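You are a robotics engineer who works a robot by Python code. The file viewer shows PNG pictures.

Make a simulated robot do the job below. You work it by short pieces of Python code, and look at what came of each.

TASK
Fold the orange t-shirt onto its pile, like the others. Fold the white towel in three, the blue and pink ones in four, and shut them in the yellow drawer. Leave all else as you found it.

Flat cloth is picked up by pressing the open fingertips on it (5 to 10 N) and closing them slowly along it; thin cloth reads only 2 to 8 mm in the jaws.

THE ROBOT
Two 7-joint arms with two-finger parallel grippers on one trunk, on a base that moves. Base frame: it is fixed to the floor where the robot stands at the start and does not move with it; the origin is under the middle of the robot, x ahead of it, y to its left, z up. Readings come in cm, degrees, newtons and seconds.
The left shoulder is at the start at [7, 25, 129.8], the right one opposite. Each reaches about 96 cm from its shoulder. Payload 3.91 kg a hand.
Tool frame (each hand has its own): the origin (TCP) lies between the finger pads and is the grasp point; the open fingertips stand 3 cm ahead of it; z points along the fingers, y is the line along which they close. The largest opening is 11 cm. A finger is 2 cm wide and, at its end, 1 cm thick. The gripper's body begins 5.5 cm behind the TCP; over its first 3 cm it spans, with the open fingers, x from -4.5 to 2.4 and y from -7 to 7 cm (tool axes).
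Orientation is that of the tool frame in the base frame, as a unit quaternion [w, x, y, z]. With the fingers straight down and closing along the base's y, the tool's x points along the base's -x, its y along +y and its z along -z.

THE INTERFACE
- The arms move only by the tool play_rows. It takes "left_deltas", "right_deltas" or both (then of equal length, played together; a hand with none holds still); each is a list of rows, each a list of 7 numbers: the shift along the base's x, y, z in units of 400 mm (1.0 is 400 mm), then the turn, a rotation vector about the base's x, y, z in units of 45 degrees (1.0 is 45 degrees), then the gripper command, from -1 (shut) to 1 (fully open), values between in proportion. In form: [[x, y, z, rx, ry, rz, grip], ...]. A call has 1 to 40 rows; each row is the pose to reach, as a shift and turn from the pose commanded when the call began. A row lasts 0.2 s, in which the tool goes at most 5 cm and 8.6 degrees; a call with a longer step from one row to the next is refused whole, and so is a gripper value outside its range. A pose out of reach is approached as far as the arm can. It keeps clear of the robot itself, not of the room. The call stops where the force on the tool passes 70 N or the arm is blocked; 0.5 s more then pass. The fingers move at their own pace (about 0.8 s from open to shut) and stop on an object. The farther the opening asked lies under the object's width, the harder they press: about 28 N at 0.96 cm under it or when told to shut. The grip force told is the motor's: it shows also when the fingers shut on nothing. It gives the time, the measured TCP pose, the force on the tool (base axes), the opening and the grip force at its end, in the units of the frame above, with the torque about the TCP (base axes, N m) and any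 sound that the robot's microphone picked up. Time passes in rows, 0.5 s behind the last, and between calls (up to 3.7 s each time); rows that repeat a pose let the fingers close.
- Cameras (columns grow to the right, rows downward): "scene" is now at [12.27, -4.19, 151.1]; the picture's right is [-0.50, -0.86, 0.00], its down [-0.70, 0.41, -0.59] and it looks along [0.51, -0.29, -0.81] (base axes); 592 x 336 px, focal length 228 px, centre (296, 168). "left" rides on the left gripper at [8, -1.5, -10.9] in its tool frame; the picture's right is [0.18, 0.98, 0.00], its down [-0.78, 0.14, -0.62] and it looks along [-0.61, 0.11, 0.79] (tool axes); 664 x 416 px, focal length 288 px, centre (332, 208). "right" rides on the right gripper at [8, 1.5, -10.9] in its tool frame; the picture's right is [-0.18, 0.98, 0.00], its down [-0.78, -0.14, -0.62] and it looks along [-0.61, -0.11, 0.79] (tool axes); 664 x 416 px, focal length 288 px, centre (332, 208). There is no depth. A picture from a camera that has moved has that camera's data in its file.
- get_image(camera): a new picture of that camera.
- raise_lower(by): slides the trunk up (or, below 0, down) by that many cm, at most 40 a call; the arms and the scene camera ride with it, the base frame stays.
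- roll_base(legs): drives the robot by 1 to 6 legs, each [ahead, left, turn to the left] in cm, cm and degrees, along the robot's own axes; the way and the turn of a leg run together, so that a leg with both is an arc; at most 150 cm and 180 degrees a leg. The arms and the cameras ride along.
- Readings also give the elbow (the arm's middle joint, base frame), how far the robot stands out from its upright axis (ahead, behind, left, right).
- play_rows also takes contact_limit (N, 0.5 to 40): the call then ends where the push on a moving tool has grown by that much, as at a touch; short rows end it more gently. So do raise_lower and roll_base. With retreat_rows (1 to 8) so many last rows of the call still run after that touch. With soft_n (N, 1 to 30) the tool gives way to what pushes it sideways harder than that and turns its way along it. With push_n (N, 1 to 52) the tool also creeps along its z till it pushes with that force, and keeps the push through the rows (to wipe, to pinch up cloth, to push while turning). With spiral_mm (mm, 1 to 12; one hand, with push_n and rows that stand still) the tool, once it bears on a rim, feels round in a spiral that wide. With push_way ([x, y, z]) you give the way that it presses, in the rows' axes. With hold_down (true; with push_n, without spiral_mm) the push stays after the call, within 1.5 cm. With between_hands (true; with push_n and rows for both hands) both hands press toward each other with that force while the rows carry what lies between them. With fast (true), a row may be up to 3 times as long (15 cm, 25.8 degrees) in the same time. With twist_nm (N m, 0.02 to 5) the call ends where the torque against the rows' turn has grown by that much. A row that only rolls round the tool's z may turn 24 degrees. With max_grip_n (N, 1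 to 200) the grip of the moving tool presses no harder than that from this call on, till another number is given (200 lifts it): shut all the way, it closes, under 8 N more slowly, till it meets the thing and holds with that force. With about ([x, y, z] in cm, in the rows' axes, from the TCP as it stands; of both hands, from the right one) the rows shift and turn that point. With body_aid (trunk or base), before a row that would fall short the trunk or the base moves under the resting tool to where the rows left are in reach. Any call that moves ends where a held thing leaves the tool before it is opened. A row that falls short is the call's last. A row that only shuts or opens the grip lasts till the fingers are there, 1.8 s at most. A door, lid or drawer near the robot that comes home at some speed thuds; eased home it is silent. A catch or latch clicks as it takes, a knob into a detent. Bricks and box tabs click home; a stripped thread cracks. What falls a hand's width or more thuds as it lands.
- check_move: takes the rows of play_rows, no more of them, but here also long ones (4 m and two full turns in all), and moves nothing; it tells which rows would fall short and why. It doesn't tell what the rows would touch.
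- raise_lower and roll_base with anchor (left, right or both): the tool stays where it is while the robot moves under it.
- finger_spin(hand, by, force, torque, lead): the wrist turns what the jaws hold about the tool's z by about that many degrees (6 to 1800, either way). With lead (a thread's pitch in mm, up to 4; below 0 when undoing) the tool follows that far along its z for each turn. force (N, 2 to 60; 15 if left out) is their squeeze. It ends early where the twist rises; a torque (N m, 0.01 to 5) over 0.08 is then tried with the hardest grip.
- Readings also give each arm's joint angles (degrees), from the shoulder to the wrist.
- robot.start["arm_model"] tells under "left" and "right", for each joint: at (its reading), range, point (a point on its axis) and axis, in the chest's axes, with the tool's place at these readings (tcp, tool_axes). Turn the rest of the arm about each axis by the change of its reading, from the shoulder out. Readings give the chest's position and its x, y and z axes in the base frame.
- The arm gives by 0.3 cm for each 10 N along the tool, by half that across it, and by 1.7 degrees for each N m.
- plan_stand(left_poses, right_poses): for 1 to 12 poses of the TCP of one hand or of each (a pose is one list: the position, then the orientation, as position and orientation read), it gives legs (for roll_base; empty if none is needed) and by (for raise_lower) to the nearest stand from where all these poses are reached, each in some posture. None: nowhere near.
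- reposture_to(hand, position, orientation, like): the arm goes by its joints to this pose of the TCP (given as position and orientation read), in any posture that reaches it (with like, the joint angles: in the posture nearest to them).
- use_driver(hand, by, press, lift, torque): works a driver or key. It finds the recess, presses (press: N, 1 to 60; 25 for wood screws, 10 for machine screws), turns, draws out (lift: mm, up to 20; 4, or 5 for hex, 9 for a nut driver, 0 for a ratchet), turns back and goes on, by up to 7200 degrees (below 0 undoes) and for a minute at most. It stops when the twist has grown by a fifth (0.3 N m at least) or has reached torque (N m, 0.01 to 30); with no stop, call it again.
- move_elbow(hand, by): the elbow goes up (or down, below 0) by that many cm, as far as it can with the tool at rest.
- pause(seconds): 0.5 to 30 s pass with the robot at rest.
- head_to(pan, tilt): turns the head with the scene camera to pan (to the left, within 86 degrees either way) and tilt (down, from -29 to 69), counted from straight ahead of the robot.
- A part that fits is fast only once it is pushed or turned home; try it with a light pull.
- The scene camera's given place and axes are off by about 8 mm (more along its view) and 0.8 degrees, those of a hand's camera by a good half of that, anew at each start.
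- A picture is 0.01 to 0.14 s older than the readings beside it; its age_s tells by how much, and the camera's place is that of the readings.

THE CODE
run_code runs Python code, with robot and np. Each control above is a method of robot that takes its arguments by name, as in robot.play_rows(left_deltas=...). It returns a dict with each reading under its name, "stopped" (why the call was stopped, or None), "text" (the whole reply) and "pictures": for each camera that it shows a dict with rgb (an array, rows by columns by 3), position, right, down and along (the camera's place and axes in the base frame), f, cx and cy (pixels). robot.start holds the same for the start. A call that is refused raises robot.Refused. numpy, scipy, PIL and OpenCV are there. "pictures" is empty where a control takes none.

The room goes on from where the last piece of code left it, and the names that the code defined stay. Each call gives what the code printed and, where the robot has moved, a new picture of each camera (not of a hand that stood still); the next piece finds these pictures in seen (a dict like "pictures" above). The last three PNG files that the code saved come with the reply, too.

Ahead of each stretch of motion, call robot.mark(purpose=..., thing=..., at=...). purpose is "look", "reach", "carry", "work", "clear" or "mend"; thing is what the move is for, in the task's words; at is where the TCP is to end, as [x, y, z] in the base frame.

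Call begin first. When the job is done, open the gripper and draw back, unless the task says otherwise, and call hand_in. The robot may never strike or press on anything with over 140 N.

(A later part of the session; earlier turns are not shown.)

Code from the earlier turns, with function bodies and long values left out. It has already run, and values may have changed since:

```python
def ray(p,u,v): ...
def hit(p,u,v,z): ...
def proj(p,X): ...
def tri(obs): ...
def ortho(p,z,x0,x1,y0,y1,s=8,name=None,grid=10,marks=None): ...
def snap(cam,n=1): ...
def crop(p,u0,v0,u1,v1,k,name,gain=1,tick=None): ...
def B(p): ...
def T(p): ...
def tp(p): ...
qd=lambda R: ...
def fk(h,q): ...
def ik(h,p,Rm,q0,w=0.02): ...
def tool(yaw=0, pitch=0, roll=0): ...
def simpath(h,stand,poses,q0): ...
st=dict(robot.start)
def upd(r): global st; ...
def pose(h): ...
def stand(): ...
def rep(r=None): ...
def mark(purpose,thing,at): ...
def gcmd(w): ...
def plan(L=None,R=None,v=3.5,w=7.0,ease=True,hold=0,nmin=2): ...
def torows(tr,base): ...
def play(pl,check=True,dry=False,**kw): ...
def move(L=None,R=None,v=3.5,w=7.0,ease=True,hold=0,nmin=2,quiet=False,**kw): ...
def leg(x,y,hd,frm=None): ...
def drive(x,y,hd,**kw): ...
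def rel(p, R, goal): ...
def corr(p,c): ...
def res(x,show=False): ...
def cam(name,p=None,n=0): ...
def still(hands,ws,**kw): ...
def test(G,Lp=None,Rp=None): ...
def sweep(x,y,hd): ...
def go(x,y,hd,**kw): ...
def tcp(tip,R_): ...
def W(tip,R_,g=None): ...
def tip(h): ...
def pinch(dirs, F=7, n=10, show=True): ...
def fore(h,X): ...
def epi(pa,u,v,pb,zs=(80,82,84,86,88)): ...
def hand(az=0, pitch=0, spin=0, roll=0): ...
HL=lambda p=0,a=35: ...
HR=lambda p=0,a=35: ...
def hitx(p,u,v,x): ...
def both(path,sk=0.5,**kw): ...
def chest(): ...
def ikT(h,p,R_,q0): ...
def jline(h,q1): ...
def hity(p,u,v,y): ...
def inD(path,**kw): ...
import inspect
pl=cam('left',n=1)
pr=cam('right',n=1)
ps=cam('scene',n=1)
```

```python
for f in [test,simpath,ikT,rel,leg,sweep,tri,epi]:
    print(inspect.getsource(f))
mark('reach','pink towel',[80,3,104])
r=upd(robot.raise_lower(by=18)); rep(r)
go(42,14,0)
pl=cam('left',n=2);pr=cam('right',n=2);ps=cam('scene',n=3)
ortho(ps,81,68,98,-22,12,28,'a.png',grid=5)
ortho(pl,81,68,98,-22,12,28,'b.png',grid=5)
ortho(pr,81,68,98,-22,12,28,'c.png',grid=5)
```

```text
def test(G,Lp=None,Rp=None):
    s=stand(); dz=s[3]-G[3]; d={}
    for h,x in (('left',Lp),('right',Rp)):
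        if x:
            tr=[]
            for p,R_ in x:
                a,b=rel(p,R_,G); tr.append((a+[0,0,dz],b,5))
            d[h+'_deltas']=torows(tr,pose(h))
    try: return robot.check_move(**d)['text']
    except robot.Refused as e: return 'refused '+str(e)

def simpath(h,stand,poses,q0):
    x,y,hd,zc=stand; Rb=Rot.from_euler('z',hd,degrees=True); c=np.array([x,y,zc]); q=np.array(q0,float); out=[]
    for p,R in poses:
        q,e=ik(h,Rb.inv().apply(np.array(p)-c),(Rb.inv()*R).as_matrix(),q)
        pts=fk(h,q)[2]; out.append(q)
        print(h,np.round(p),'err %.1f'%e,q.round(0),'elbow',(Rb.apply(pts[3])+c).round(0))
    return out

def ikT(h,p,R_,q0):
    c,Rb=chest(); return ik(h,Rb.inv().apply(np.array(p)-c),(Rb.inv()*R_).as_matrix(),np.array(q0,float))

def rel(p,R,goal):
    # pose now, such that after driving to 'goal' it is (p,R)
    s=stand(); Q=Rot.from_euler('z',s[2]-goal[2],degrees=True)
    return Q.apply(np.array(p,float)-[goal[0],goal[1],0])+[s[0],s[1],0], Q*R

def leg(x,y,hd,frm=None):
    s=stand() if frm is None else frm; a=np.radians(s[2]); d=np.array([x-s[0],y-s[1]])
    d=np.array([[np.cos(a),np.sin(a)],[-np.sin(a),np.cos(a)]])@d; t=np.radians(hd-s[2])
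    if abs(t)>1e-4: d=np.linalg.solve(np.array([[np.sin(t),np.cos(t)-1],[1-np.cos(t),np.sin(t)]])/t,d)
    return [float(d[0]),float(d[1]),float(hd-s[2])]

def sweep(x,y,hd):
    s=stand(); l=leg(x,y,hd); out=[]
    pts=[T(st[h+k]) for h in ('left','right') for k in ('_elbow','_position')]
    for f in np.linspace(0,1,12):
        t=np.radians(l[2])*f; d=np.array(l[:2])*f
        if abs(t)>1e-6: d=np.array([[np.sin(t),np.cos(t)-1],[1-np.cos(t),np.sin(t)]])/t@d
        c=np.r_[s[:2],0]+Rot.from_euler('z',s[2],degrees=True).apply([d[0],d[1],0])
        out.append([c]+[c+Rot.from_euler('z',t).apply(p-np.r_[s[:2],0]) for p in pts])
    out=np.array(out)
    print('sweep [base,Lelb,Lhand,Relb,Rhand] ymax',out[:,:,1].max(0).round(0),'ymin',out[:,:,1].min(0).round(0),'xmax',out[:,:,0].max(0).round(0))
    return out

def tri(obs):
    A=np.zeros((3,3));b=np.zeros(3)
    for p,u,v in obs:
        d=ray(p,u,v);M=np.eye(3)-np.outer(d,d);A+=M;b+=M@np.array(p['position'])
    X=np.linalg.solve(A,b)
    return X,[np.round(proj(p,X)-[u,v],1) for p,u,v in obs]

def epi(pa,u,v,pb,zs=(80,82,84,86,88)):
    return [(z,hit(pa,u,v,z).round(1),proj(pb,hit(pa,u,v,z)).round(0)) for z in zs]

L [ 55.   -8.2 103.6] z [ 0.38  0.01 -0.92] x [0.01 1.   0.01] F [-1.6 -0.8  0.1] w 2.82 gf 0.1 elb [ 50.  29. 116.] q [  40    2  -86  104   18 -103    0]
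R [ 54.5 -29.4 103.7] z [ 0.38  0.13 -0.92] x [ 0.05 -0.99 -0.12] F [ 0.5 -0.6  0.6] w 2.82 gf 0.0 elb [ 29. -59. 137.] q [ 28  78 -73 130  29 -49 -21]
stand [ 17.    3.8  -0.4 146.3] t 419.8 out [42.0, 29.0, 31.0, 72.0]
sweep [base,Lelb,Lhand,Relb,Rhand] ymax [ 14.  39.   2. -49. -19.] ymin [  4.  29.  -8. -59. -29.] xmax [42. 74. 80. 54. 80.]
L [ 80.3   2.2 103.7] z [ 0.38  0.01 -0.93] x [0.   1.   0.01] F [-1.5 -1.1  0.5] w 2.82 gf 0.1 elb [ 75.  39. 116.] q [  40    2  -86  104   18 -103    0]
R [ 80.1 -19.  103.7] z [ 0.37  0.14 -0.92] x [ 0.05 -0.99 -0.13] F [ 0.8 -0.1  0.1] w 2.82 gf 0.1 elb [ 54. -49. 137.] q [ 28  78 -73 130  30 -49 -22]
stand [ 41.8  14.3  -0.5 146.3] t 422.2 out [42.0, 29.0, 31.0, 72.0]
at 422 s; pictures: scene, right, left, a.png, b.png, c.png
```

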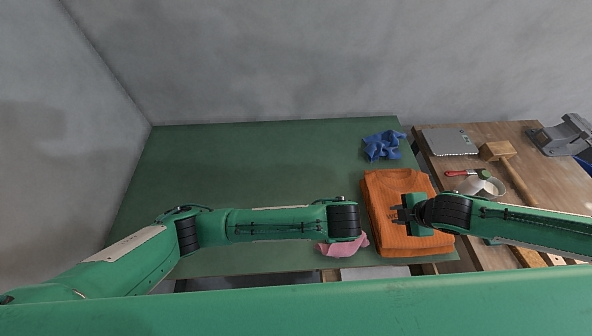

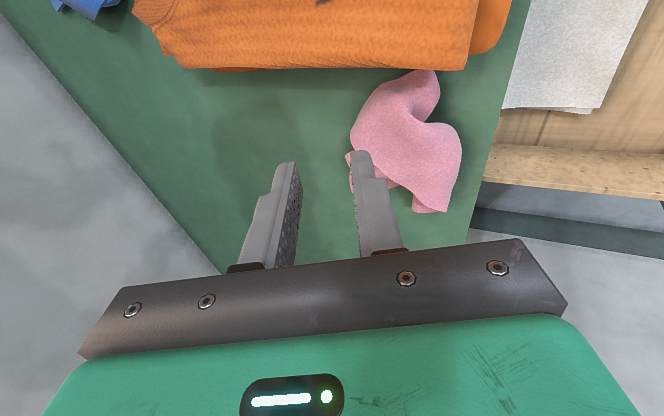

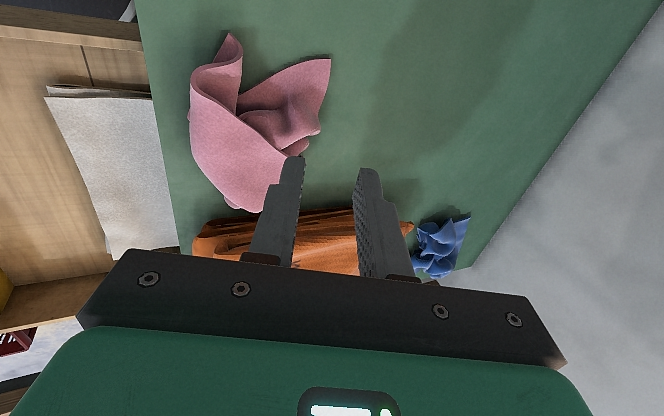

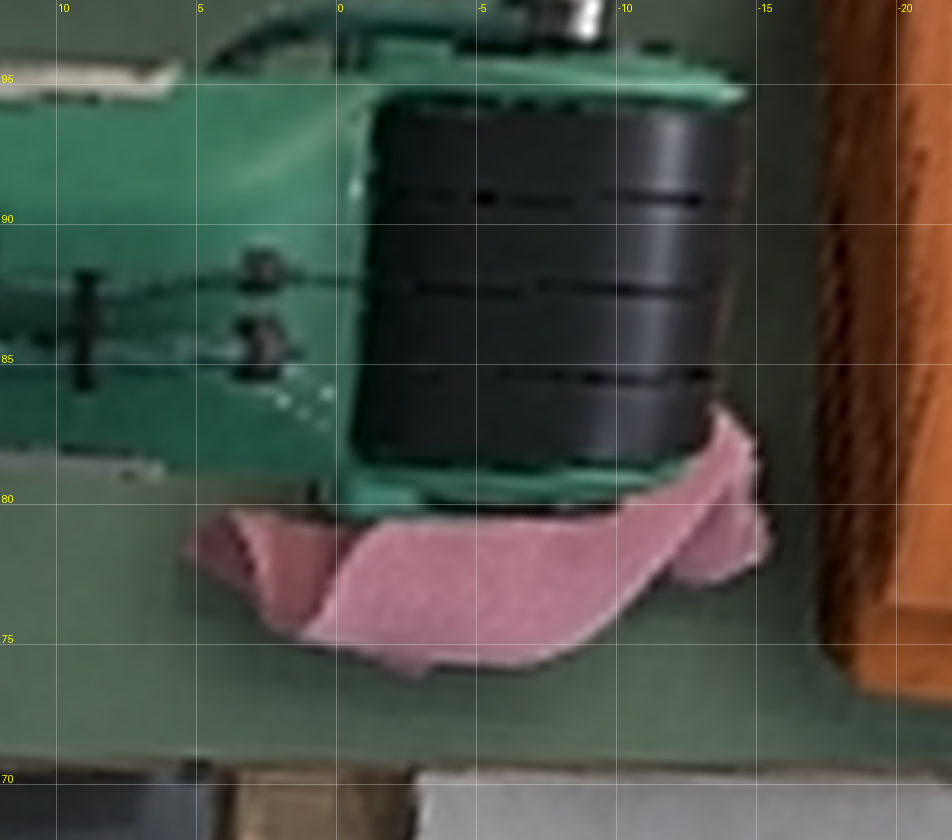

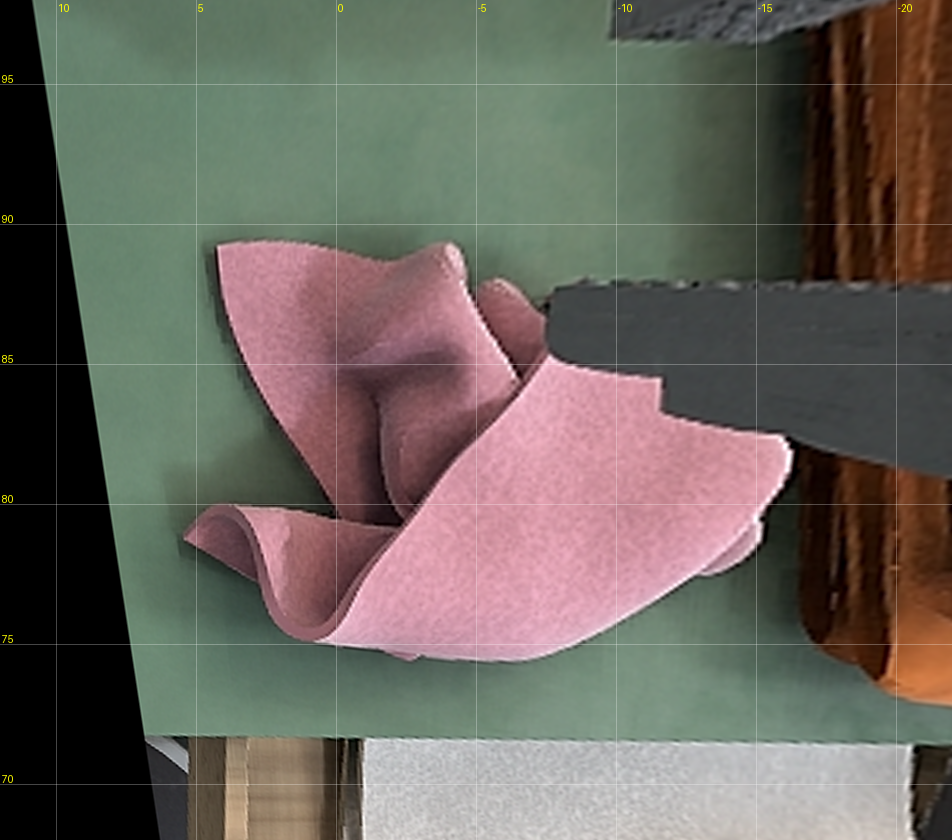

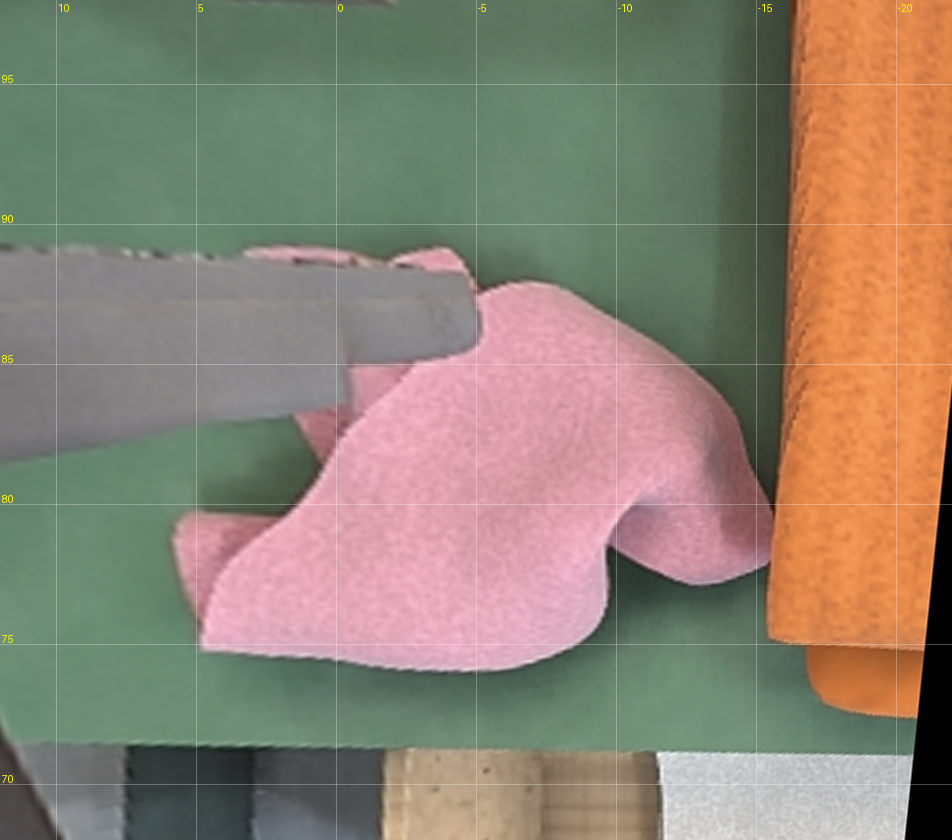

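```python
crop(pl,175,20,350,225,5.5,'a.png',1.25,10)
crop(pr,335,60,475,225,6,'b.png',1.1,10)
print(tri([(pl,191,72),(pr,446,211)]))
print(epi(pl,229,33,pr),epi(pl,331,59,pr))
ortho(pl,81,108,140,-50,-18,28,'c.png',grid=5)
```

```text
(array([75.04583851,  2.35367788, 83.04469446]), [array([-2.6, -0.2]), array([-1.6, -0.2])])
[(80, array([78.9,  5.3, 80. ]), array([418., 206.])), (82, array([78.7,  5.6, 82. ]), array([417., 217.])), (84, array([78.4,  5.9, 84. ]), array([417., 229.])), (86, array([78.2,  6.2, 86. ]), array([416., 241.])), (88, array([78. ,  6.5, 88. ]), array([415., 254.]))] [(80, array([89.7,  4.1, 80. ]), array([351., 192.])), (82, array([88.8,  4.4, 82. ]), array([353., 203.])), (84, array([87.9,  4.8, 84. ]), array([354., 214.])), (86, array([87. ,  5.2, 86. ]), array([356., 226.])), (88, array([86.1,  5.6, 88. ]), array([358., 239.]))]
at 422 s; pictures: a.png, b.png, c.png
```

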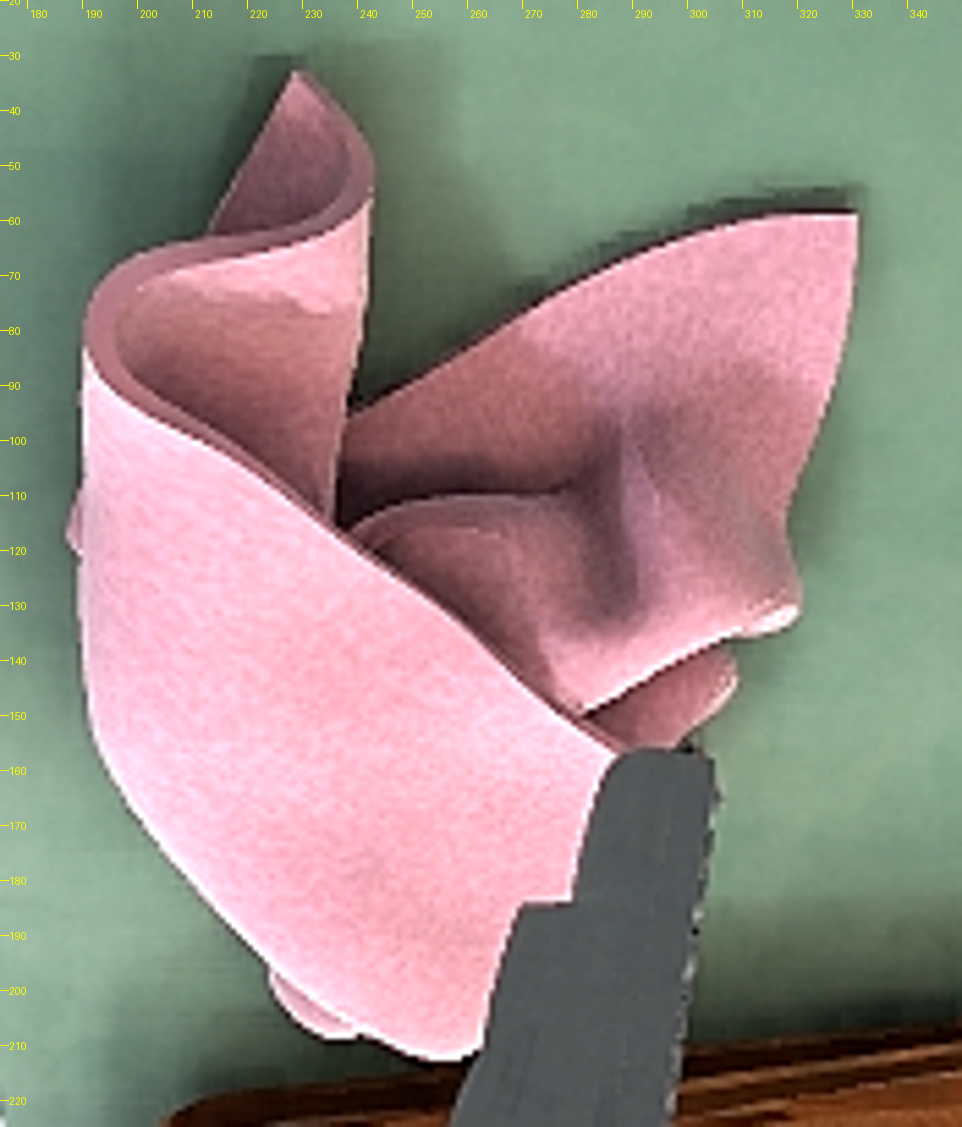

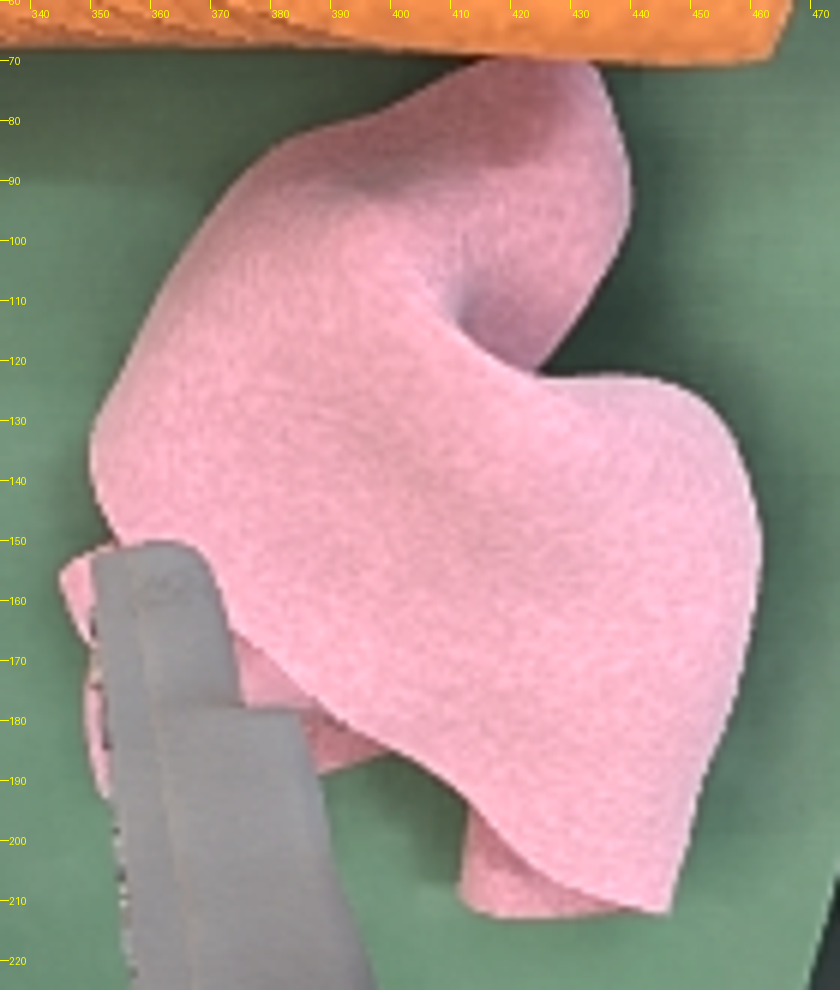

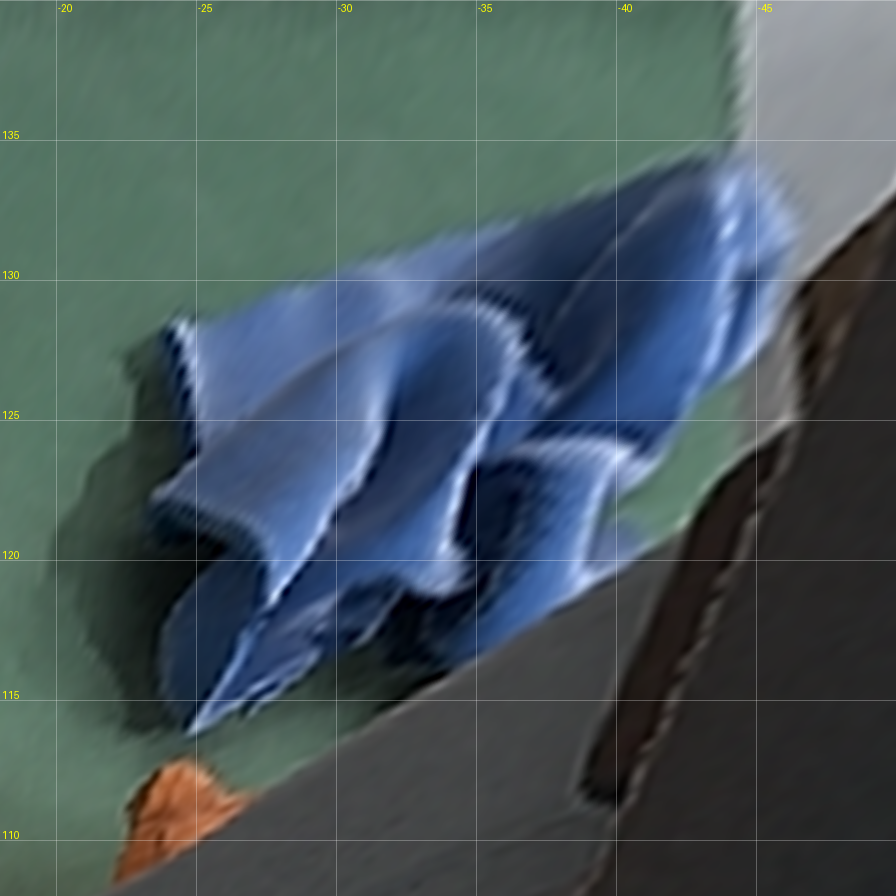

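```python
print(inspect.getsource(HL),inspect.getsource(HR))
print([k for k in st.keys()])
qL=st['left_joints'] if 'left_joints' in st else None
print(qL)
```

```text
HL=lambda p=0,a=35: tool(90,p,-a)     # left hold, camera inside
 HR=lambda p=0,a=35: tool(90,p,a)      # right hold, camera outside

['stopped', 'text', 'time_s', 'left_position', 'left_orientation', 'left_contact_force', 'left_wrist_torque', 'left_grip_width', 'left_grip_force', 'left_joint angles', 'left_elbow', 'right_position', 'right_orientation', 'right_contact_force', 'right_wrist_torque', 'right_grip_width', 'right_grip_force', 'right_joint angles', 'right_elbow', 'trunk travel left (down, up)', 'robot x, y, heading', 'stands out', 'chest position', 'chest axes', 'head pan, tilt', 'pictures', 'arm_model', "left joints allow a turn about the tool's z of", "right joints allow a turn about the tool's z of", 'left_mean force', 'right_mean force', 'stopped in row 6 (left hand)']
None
at 422 s; pictures: none, as the robot has not moved
```

```python
Q=lambda h: np.array(st[h+'_joint angles'],float)
G=list(stand())
P=lambda t,R_: (tcp(t,R_),R_)
o=simpath('left',G,[P([88,2.4,88],tool(-43)),P([88,2.4,80.2],tool(-43)),P([88,12,105],tool(-60)),P([90,24,128],tool(-90)),P([86,33,112],tool(-90,0,-30)),P([94,33,92],tool(-90,0,-30)),P([84,33,83],tool(-90,35,-25))],Q('left'))
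o=simpath('right',G,[P([82,-16,105],tool(90,10,50)),P([84,-10,108],tool(90,0,95)),P([90,12,108],tool(90,0,112)),P([86,13,112],tool(90,0,30)),P([94,13,92],tool(90,0,30)),P([84,13,83],tool(90,35,25))],Q('right'))
print([ (j['range']) for j in robot.start['arm_model']['right']['joints']] if 'joints' in robot.start['arm_model']['right'] else robot.start['arm_model']['right'].keys())
```

```text
left [88.  2. 91.] err 0.0 [ 31.  -4. -66.  71.  27. -88.  19.] elbow [ 70.  35. 113.]
left [88.  2. 83.] err 0.0 [ 30.  -7. -67.  56.  26. -77.  16.] elbow [ 69.  33. 113.]
left [ 88.  12. 108.] err 0.0 [  39.   11.  -62.  102.   42. -109.   10.] elbow [ 75.  45. 116.]
left [ 90.  24. 131.] err 0.0 [  71.   30.  -62.  116.   83. -113.   -9.] elbow [ 83.  57. 136.]
left [ 86.  34. 115.] err 0.0 [ 41.  61. -58. 123.  83. -67. -38.] elbow [ 63.  73. 131.]
left [94. 34. 95.] err 0.0 [ 35.  45. -64.  89.  80. -56. -60.] elbow [ 67.  66. 123.]
left [82. 34. 85.] err 0.0 [ -9.  38. -38. 100.  24. -27. -59.] elbow [ 46.  63. 114.]
right [ 82. -18. 107.] err 0.0 [  2.  74. -36. 110. 119. -45. -98.] elbow [ 50. -49. 135.]
right [ 84. -13. 108.] err 0.0 [   2.   50.  -28.   89.  148.  -76. -112.] elbow [ 51. -41. 120.]
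right [ 90.   9. 107.] err 0.0 [  13.   22.  -37.   77.  146.  -70. -115.] elbow [ 58. -24. 110.]
right [ 86.  12. 115.] err 0.0 [ 29.  24. -44. 119.  58. -92. -27.] elbow [ 68. -26. 115.]
right [94. 12. 95.] err 0.0 [ 26.  19. -48.  86.  54. -71. -51.] elbow [ 66. -22. 112.]
right [82. 12. 85.] err 0.0 [ -5.  17. -45.  95.   4. -38. -50.] elbow [ 47. -21. 108.]
dict_keys(['at', 'range', 'point', 'axis', 'slides', 'tcp', 'tool_axes'])
at 422 s; pictures: none, as the robot has not moved
```

```python
print(robot.start['arm_model']['left']['range'],robot.start['arm_model']['right']['range'])
mark('reach','pink towel',[88,2.4,88])
r=move(L=[W([87,2.4,92],tool(-55,5),4.3),W([88,2.4,85],tool(-43),4.3)],R=[W([82,-19,103],tool(90,15,35),5),W([82,-19,105],tool(90,8,58),5)])
pl=cam('left',n=2)
ortho(pl,80.4,78,96,-6,12,50,'a.png',grid=1,marks=[tip('left')])
```

```text
[[-66.0, 170.0], [-23.0, 147.0], [-147.0, 147.0], [2.0, 144.0], [-164.0, 164.0], [-115.0, 115.0], [-172.0, 172.0]] [[-66.0, 170.0], [-23.0, 147.0], [-147.0, 147.0], [2.0, 144.0], [-164.0, 164.0], [-115.0, 115.0], [-172.0, 172.0]]
EXTRA ["left joints allow a turn about the tool's z of: [210.0, -50.0]", "right joints allow a turn about the tool's z of: [300.0, -50.0]"]
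L [87.9  2.4 88. ] z [-0. -0. -1.] x [-0.73  0.68  0.  ] F [-0.8 -0.2 -0.1] w 4.32 gf 0.2 elb [ 69.  34. 112.] q [ 29  -4 -65  68  24 -85  18]
R [ 81.7 -21.5 106.6] z [ 0.08  0.85 -0.52] x [ 0.12 -0.53 -0.84] F [ 0.1 -0.9  0.1] w 4.93 gf 0.0 elb [ 53. -50. 139.] q [  27   81  -68  104  147  -46 -122]
stand [ 41.8  14.3  -0.5 146.4] t 425.6 out [52.0, 29.0, 31.0, 72.0]
at 426 s; pictures: scene, right, left, a.png
```

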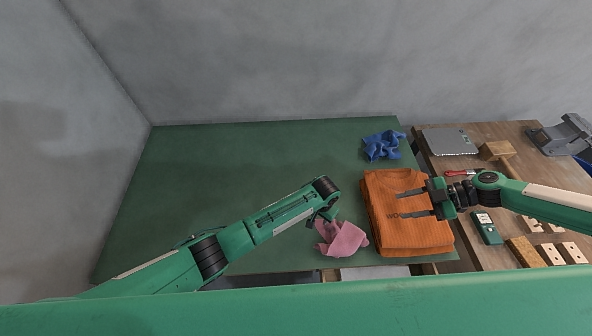

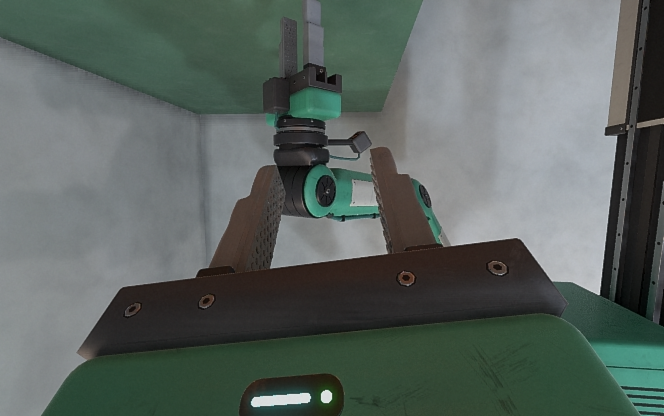

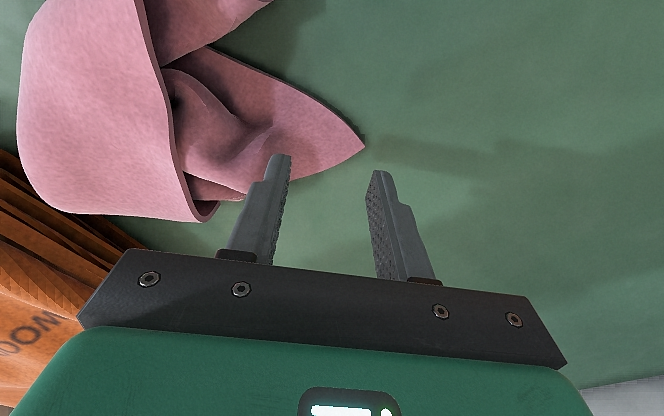

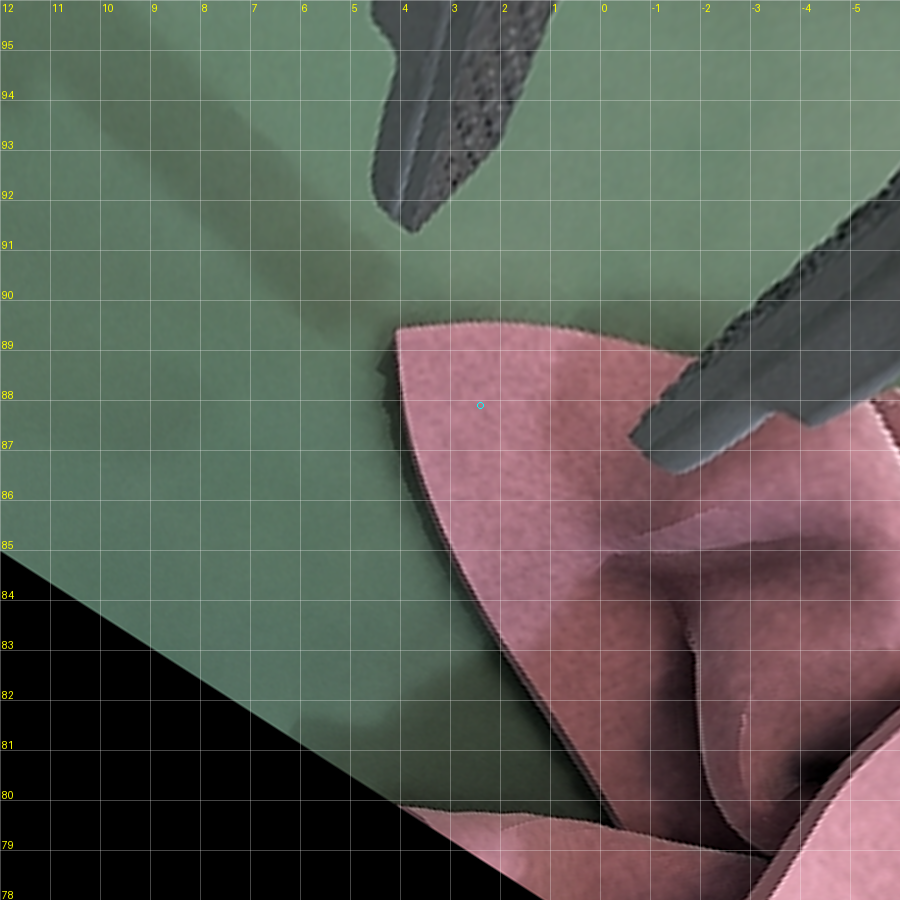

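```python
mark('reach','pink towel',[87.7,2.25,83.2])
r=move(L=[W([87.7,2.25,80.6],tool(-43))],v=2.2,quiet=True)
r=still(['left'],[None]*4,push_n=5); rep(r)
r=pinch({'left':[-0.68,-0.73,0]},F=5)
pl=cam('left',n=1)
crop(pl,220,60,440,260,5,'a.png',1.3,20)
```

```text
EXTRA ['left_mean force: [-0.66, -0.46, 1.63]', 'right_mean force: [-0.07, -0.77, 0.0]', "left joints allow a turn about the tool's z of: [210.0, -30.0]"]
L [87.7  2.2 83.2] z [ 0. -0. -1.] x [-0.73  0.68 -0.  ] F [-0.6 -1.   2.8] w 4.25 gf 0.4 elb [ 68.  33. 112.] q [ 28  -7 -66  59  23 -78  16]
R [ 81.6 -21.5 106.6] z [ 0.08  0.85 -0.52] x [ 0.12 -0.53 -0.84] F [ 0.1 -0.8  0. ] w 4.93 gf 0.1 elb [ 53. -50. 139.] q [  27   81  -68  104  147  -46 -122]
stand [ 41.8  14.3  -0.5 146.4] t 428.1 out [51.0, 29.0, 31.0, 72.0]
EXTRA ['left_mean force: [0.73, -0.23, 4.67]', 'right_mean force: [-0.08, -0.77, -0.02]', "left joints allow a turn about the tool's z of: [210.0, -10.0]"]
L [86.5  0.8 83.1] z [ 0.01  0.01 -1.  ] x [-0.73  0.68 -0.  ] F [0.5 0.9 7. ] w 0.0 gf 21.4 elb [ 68.  32. 112.] q [ 27  -8 -67  59  22 -78  18]
R [ 81.6 -21.5 106.6] z [ 0.08  0.85 -0.52] x [ 0.12 -0.53 -0.84] F [ 0.2 -0.9  0.1] w 4.93 gf 0.1 elb [ 53. -50. 139.] q [  27   81  -68  104  147  -46 -122]
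stand [ 41.8  14.3  -0.5 146.4] t 431.1 out [50.0, 29.0, 31.0, 72.0]
at 431 s; pictures: scene, left, a.png
```

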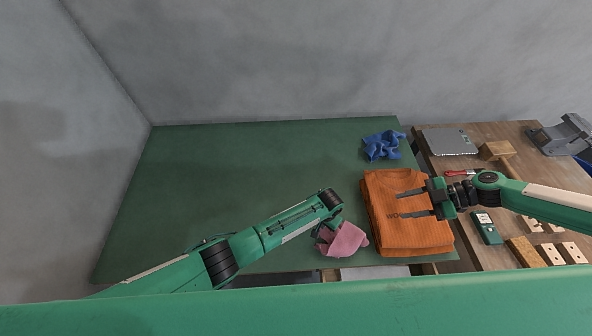

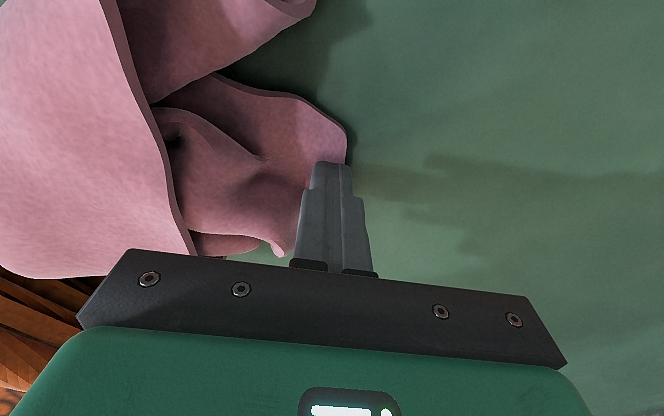

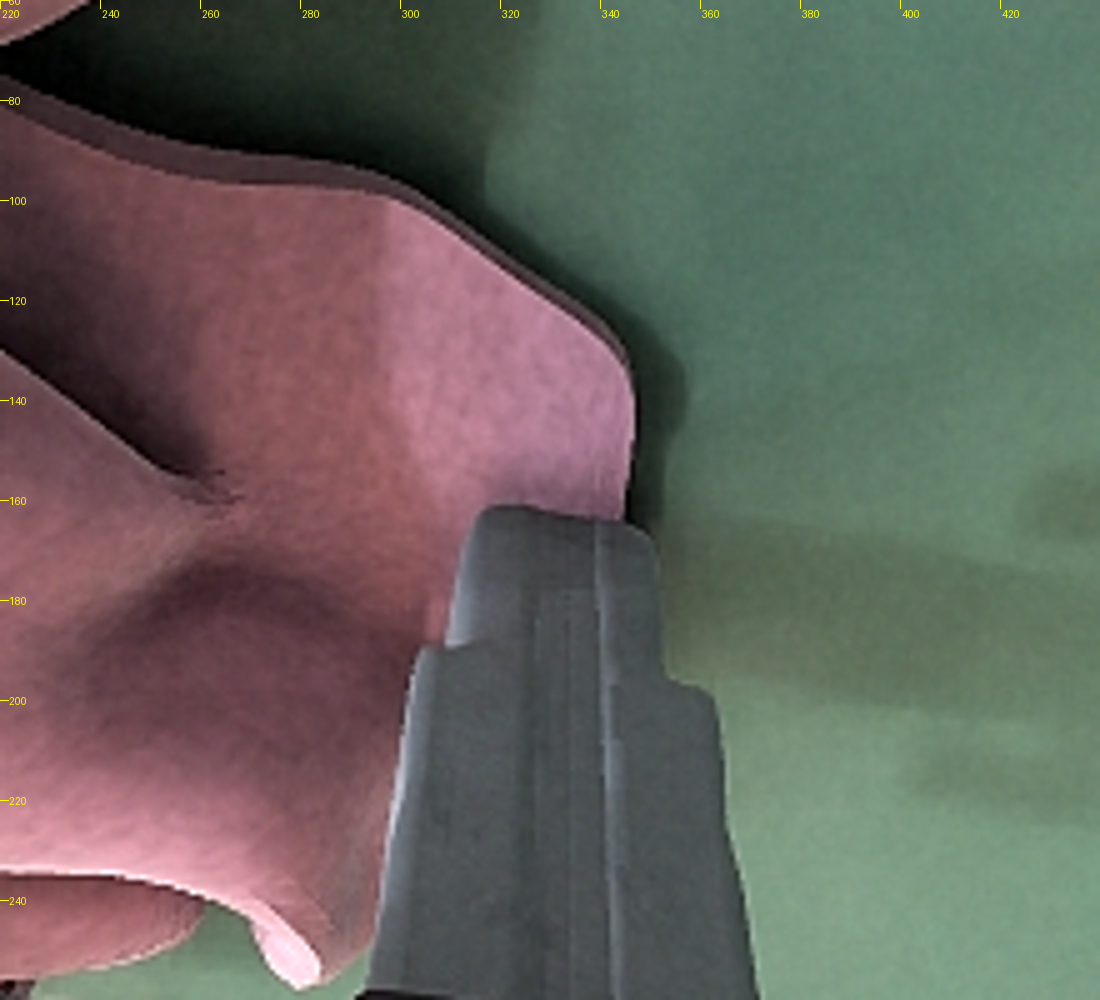

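```python
mark('mend','pink towel',[87.2,1.6,87.5])
r=move(L=[W([86.5,0.8,81.8],tool(-43),0.5),W([87.2,1.6,84.5],tool(-43),5.2)],v=2.0)
pl=cam('left',n=2)
ortho(pl,80.5,78,96,-6,12,50,'a.png',grid=1,marks=[tip('left')])
crop(pl,200,40,420,240,5,'b.png',1.3,20)
```

```text
EXTRA ["left joints allow a turn about the tool's z of: [210.0, -30.0]"]
L [87.1  1.7 87.2] z [-0.01 -0.   -1.  ] x [-0.74  0.68  0.  ] F [-0.3 -0.6  0. ] w 5.24 gf 0.1 elb [ 68.  34. 112.] q [ 28  -6 -65  67  23 -85  18]
R [ 81.7 -21.5 106.6] z [ 0.08  0.85 -0.52] x [ 0.12 -0.53 -0.84] F [ 0.2 -0.8  0.2] w 4.93 gf 0.0 elb [ 53. -50. 139.] q [  27   81  -68  104  147  -46 -122]
stand [ 41.8  14.3  -0.5 146.4] t 432.4 out [51.0, 29.0, 31.0, 72.0]
at 432 s; pictures: scene, left, a.png, b.png
```

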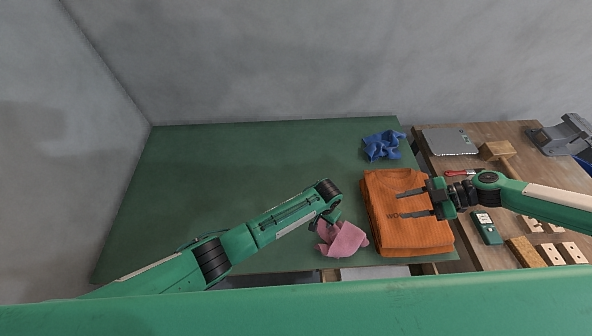

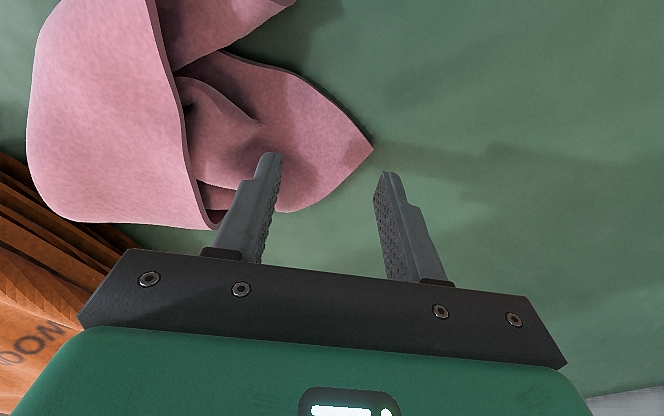

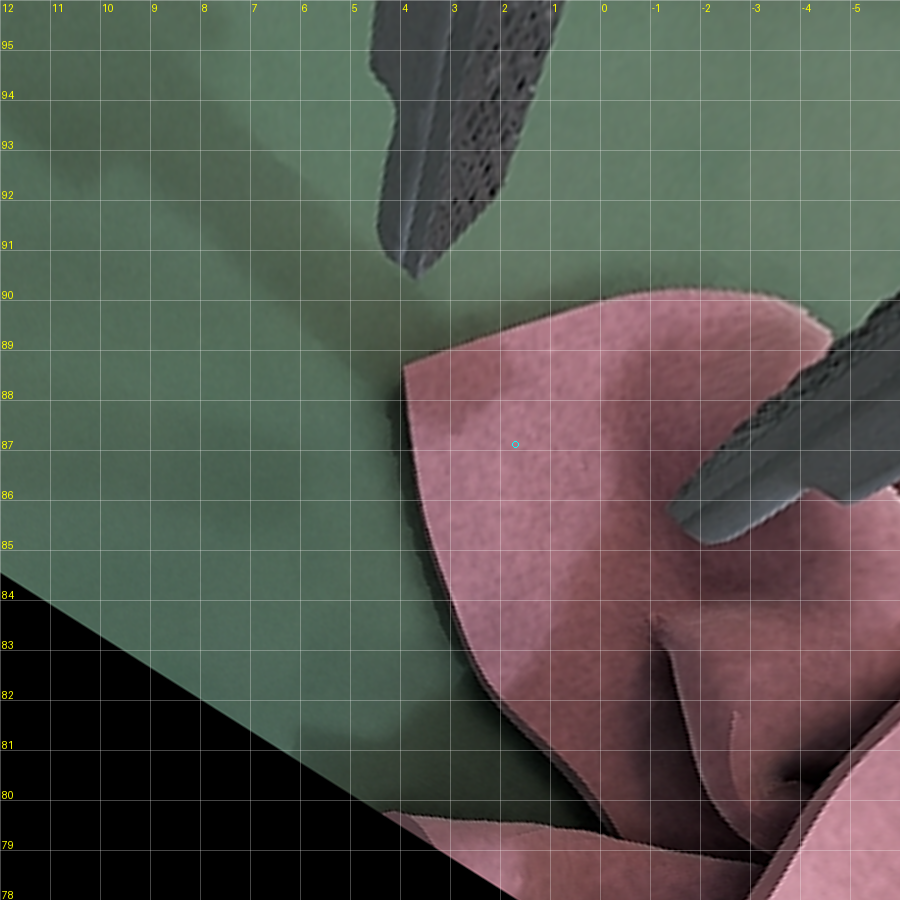

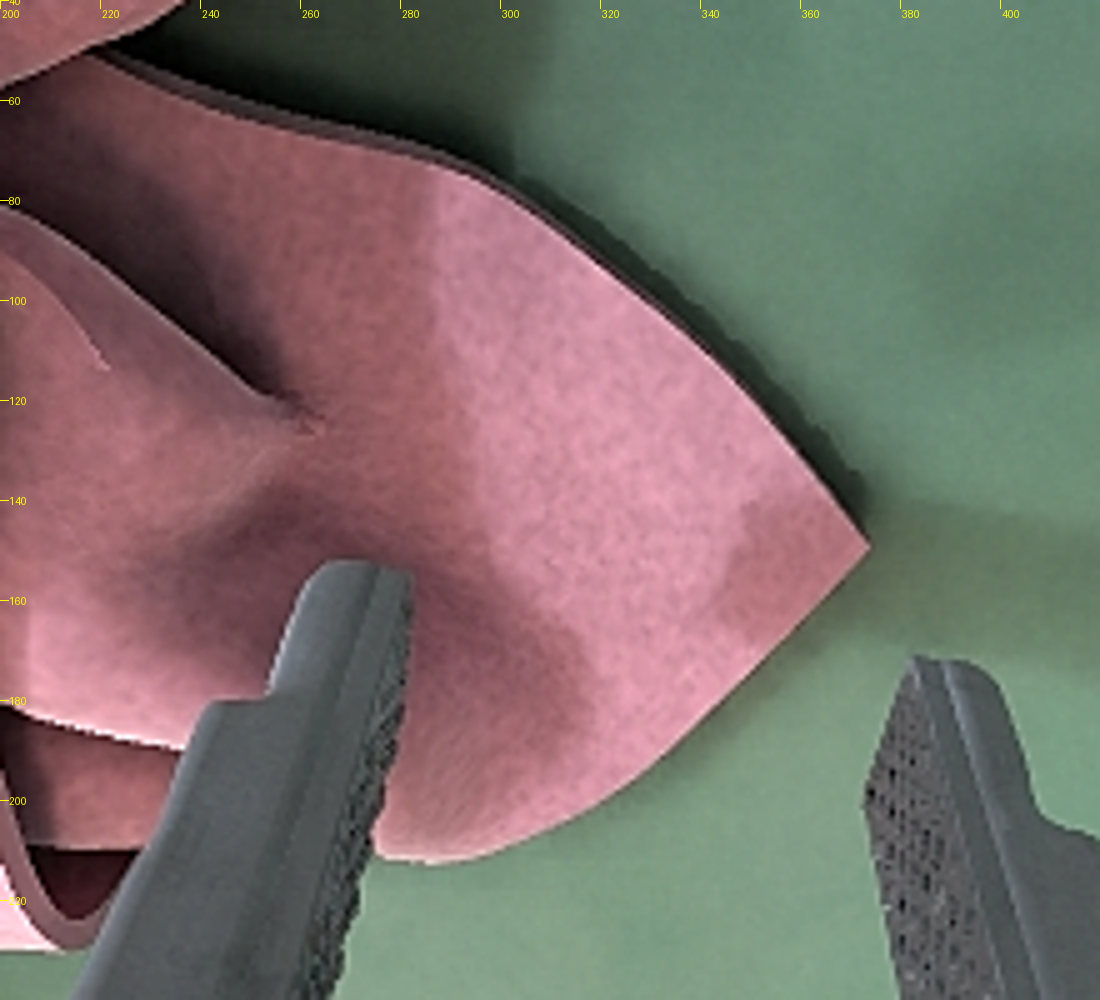

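```python
mark('mend','pink towel',[85.3,1.0,83.2])
r=move(L=[W([85.5,1.0,83],tool(-74),5.7),W([85.3,1.0,80.3],tool(-76),5.7)],v=2.2,quiet=True)
r=still(['left'],[None]*5,push_n=8); rep(r)
r=pinch({'left':None},F=8)
pl=cam('left',n=1)
crop(pl,220,60,440,260,5,'a.png',1.3,20)
```

```text
EXTRA ['left_mean force: [-0.45, 1.07, 6.46]', 'right_mean force: [-0.03, -0.79, 0.2]', "left joints allow a turn about the tool's z of: [180.0, -40.0]"]
L [85.3  1.  83.1] z [ 0.  0. -1.] x [-0.24  0.97 -0.  ] F [-0.8  1.6  8.1] w 5.54 gf 0.1 elb [ 69.  33. 112.] q [ 30  -6 -74  61  28 -77 -11]
R [ 81.6 -21.5 106.6] z [ 0.08  0.85 -0.52] x [ 0.12 -0.53 -0.84] F [ 0.1 -0.9  0.4] w 4.93 gf 0.0 elb [ 53. -50. 139.] q [  27   81  -68  104  147  -46 -122]
stand [ 41.8  14.3  -0.5 146.3] t 435.6 out [49.0, 29.0, 31.0, 72.0]
EXTRA ['left_mean force: [-0.41, 0.06, 8.03]', 'right_mean force: [0.03, -0.8, 0.26]', "left joints allow a turn about the tool's z of: [180.0, -40.0]"]
L [85.4  0.8 83.1] z [-0. -0. -1.] x [-0.24  0.97 -0.  ] F [-1.2  0.6 10. ] w 0.71 gf 24.9 elb [ 69.  33. 112.] q [ 30  -6 -74  60  28 -77 -11]
R [ 81.6 -21.5 106.6] z [ 0.08  0.85 -0.52] x [ 0.12 -0.53 -0.84] F [ 0.2 -0.8  0.3] w 4.93 gf 0.0 elb [ 53. -50. 139.] q [  27   81  -68  104  147  -46 -122]
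stand [ 41.8  14.3  -0.5 146.3] t 440.8 out [49.0, 29.0, 31.0, 72.0]
at 441 s; pictures: scene, left, a.png
```

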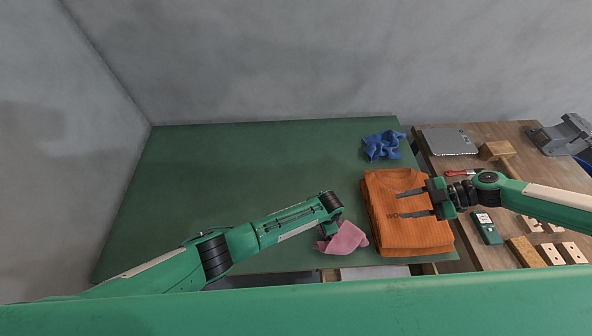

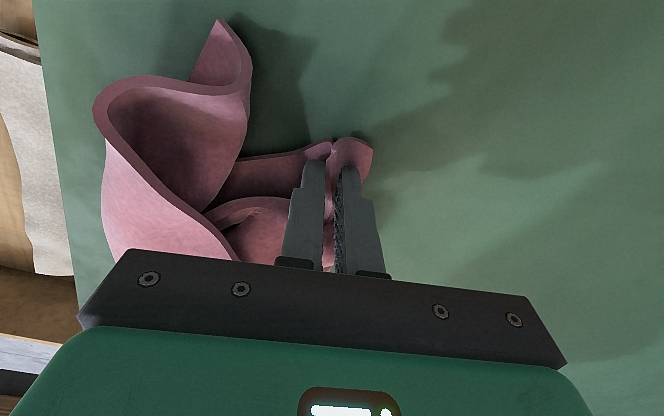

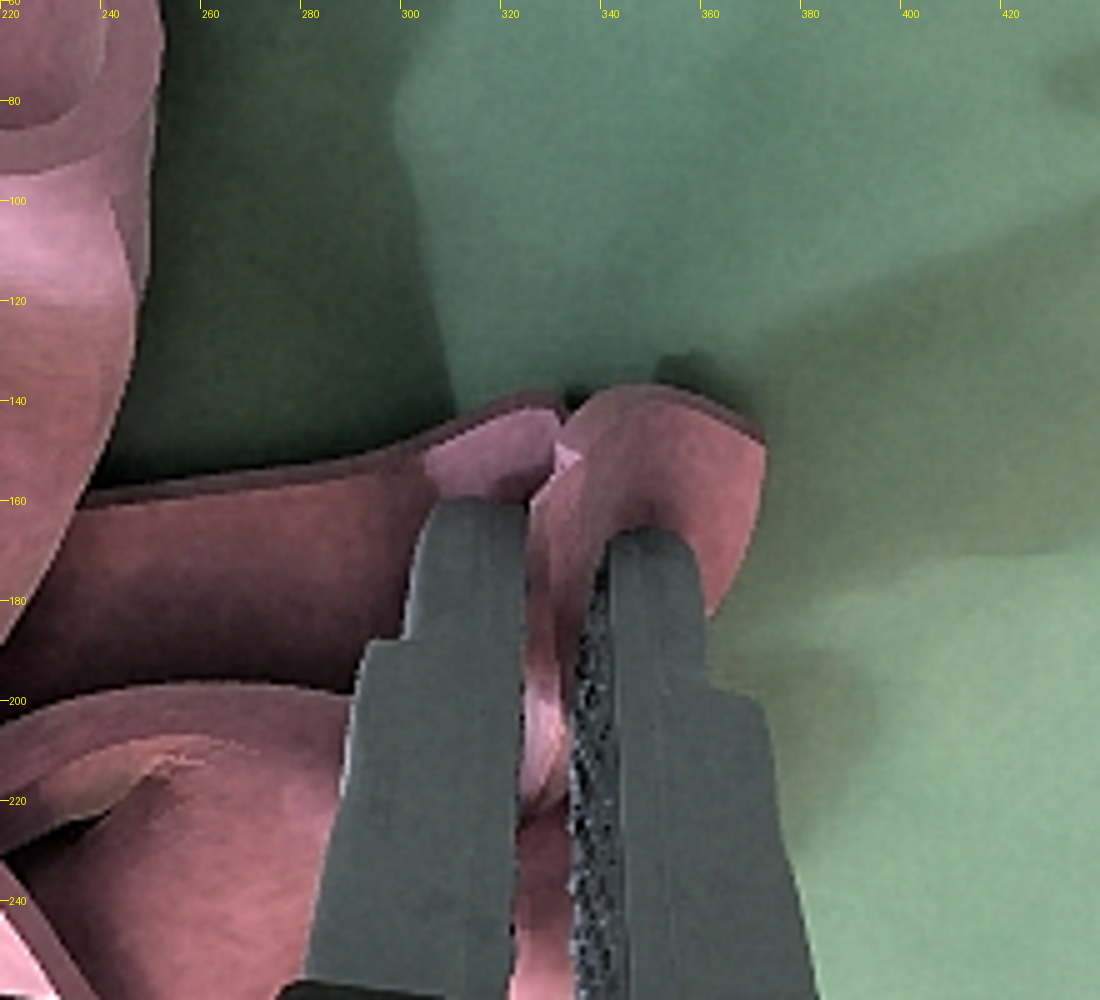

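```python
mark('carry','pink towel',[90,26,126])
r=move(L=[W([85.5,2.5,90],tool(-78)),W([87.5,12,110],tool(-84,0,-4)),W([90,26,123],tool(-90,0,-10))],v=3.5,hold=3)
ps=cam('scene',n=3);pr=cam('right',n=2);pl=cam('left',n=2)
u,v=proj(ps,np.array([90,26,108])).astype(int); crop(ps,u-60,v-70,u+60,v+60,8,'a.png',1.3,10)
u,v=proj(pr,np.array([90,26,106])).astype(int); crop(pr,u-90,max(v-120,0),u+90,v+110,4.5,'b.png',1.5,10)
```

```text
EXTRA ['left_mean force: [-0.38, -0.2, -0.37]', 'right_mean force: [-0.08, -0.71, 0.25]', "left joints allow a turn about the tool's z of: [150.0, -190.0]"]
L [ 90.   26.6 125.6] z [ 0.   -0.17 -0.99] x [-0.01  0.99 -0.17] F [-0.6 -0.2 -0.4] w 0.68 gf 25.3 elb [ 78.  63. 133.] q [  63   39  -61  121   80 -100  -15]
R [ 81.7 -21.5 106.6] z [ 0.08  0.85 -0.52] x [ 0.12 -0.53 -0.84] F [ 0.  -0.7  0.4] w 4.93 gf 0.0 elb [ 53. -50. 139.] q [  27   81  -68  104  147  -46 -122]
stand [ 41.8  14.3  -0.5 146.3] t 445.1 out [53.0, 29.0, 57.0, 71.0]
at 446 s; pictures: scene, left, a.png, b.png
```

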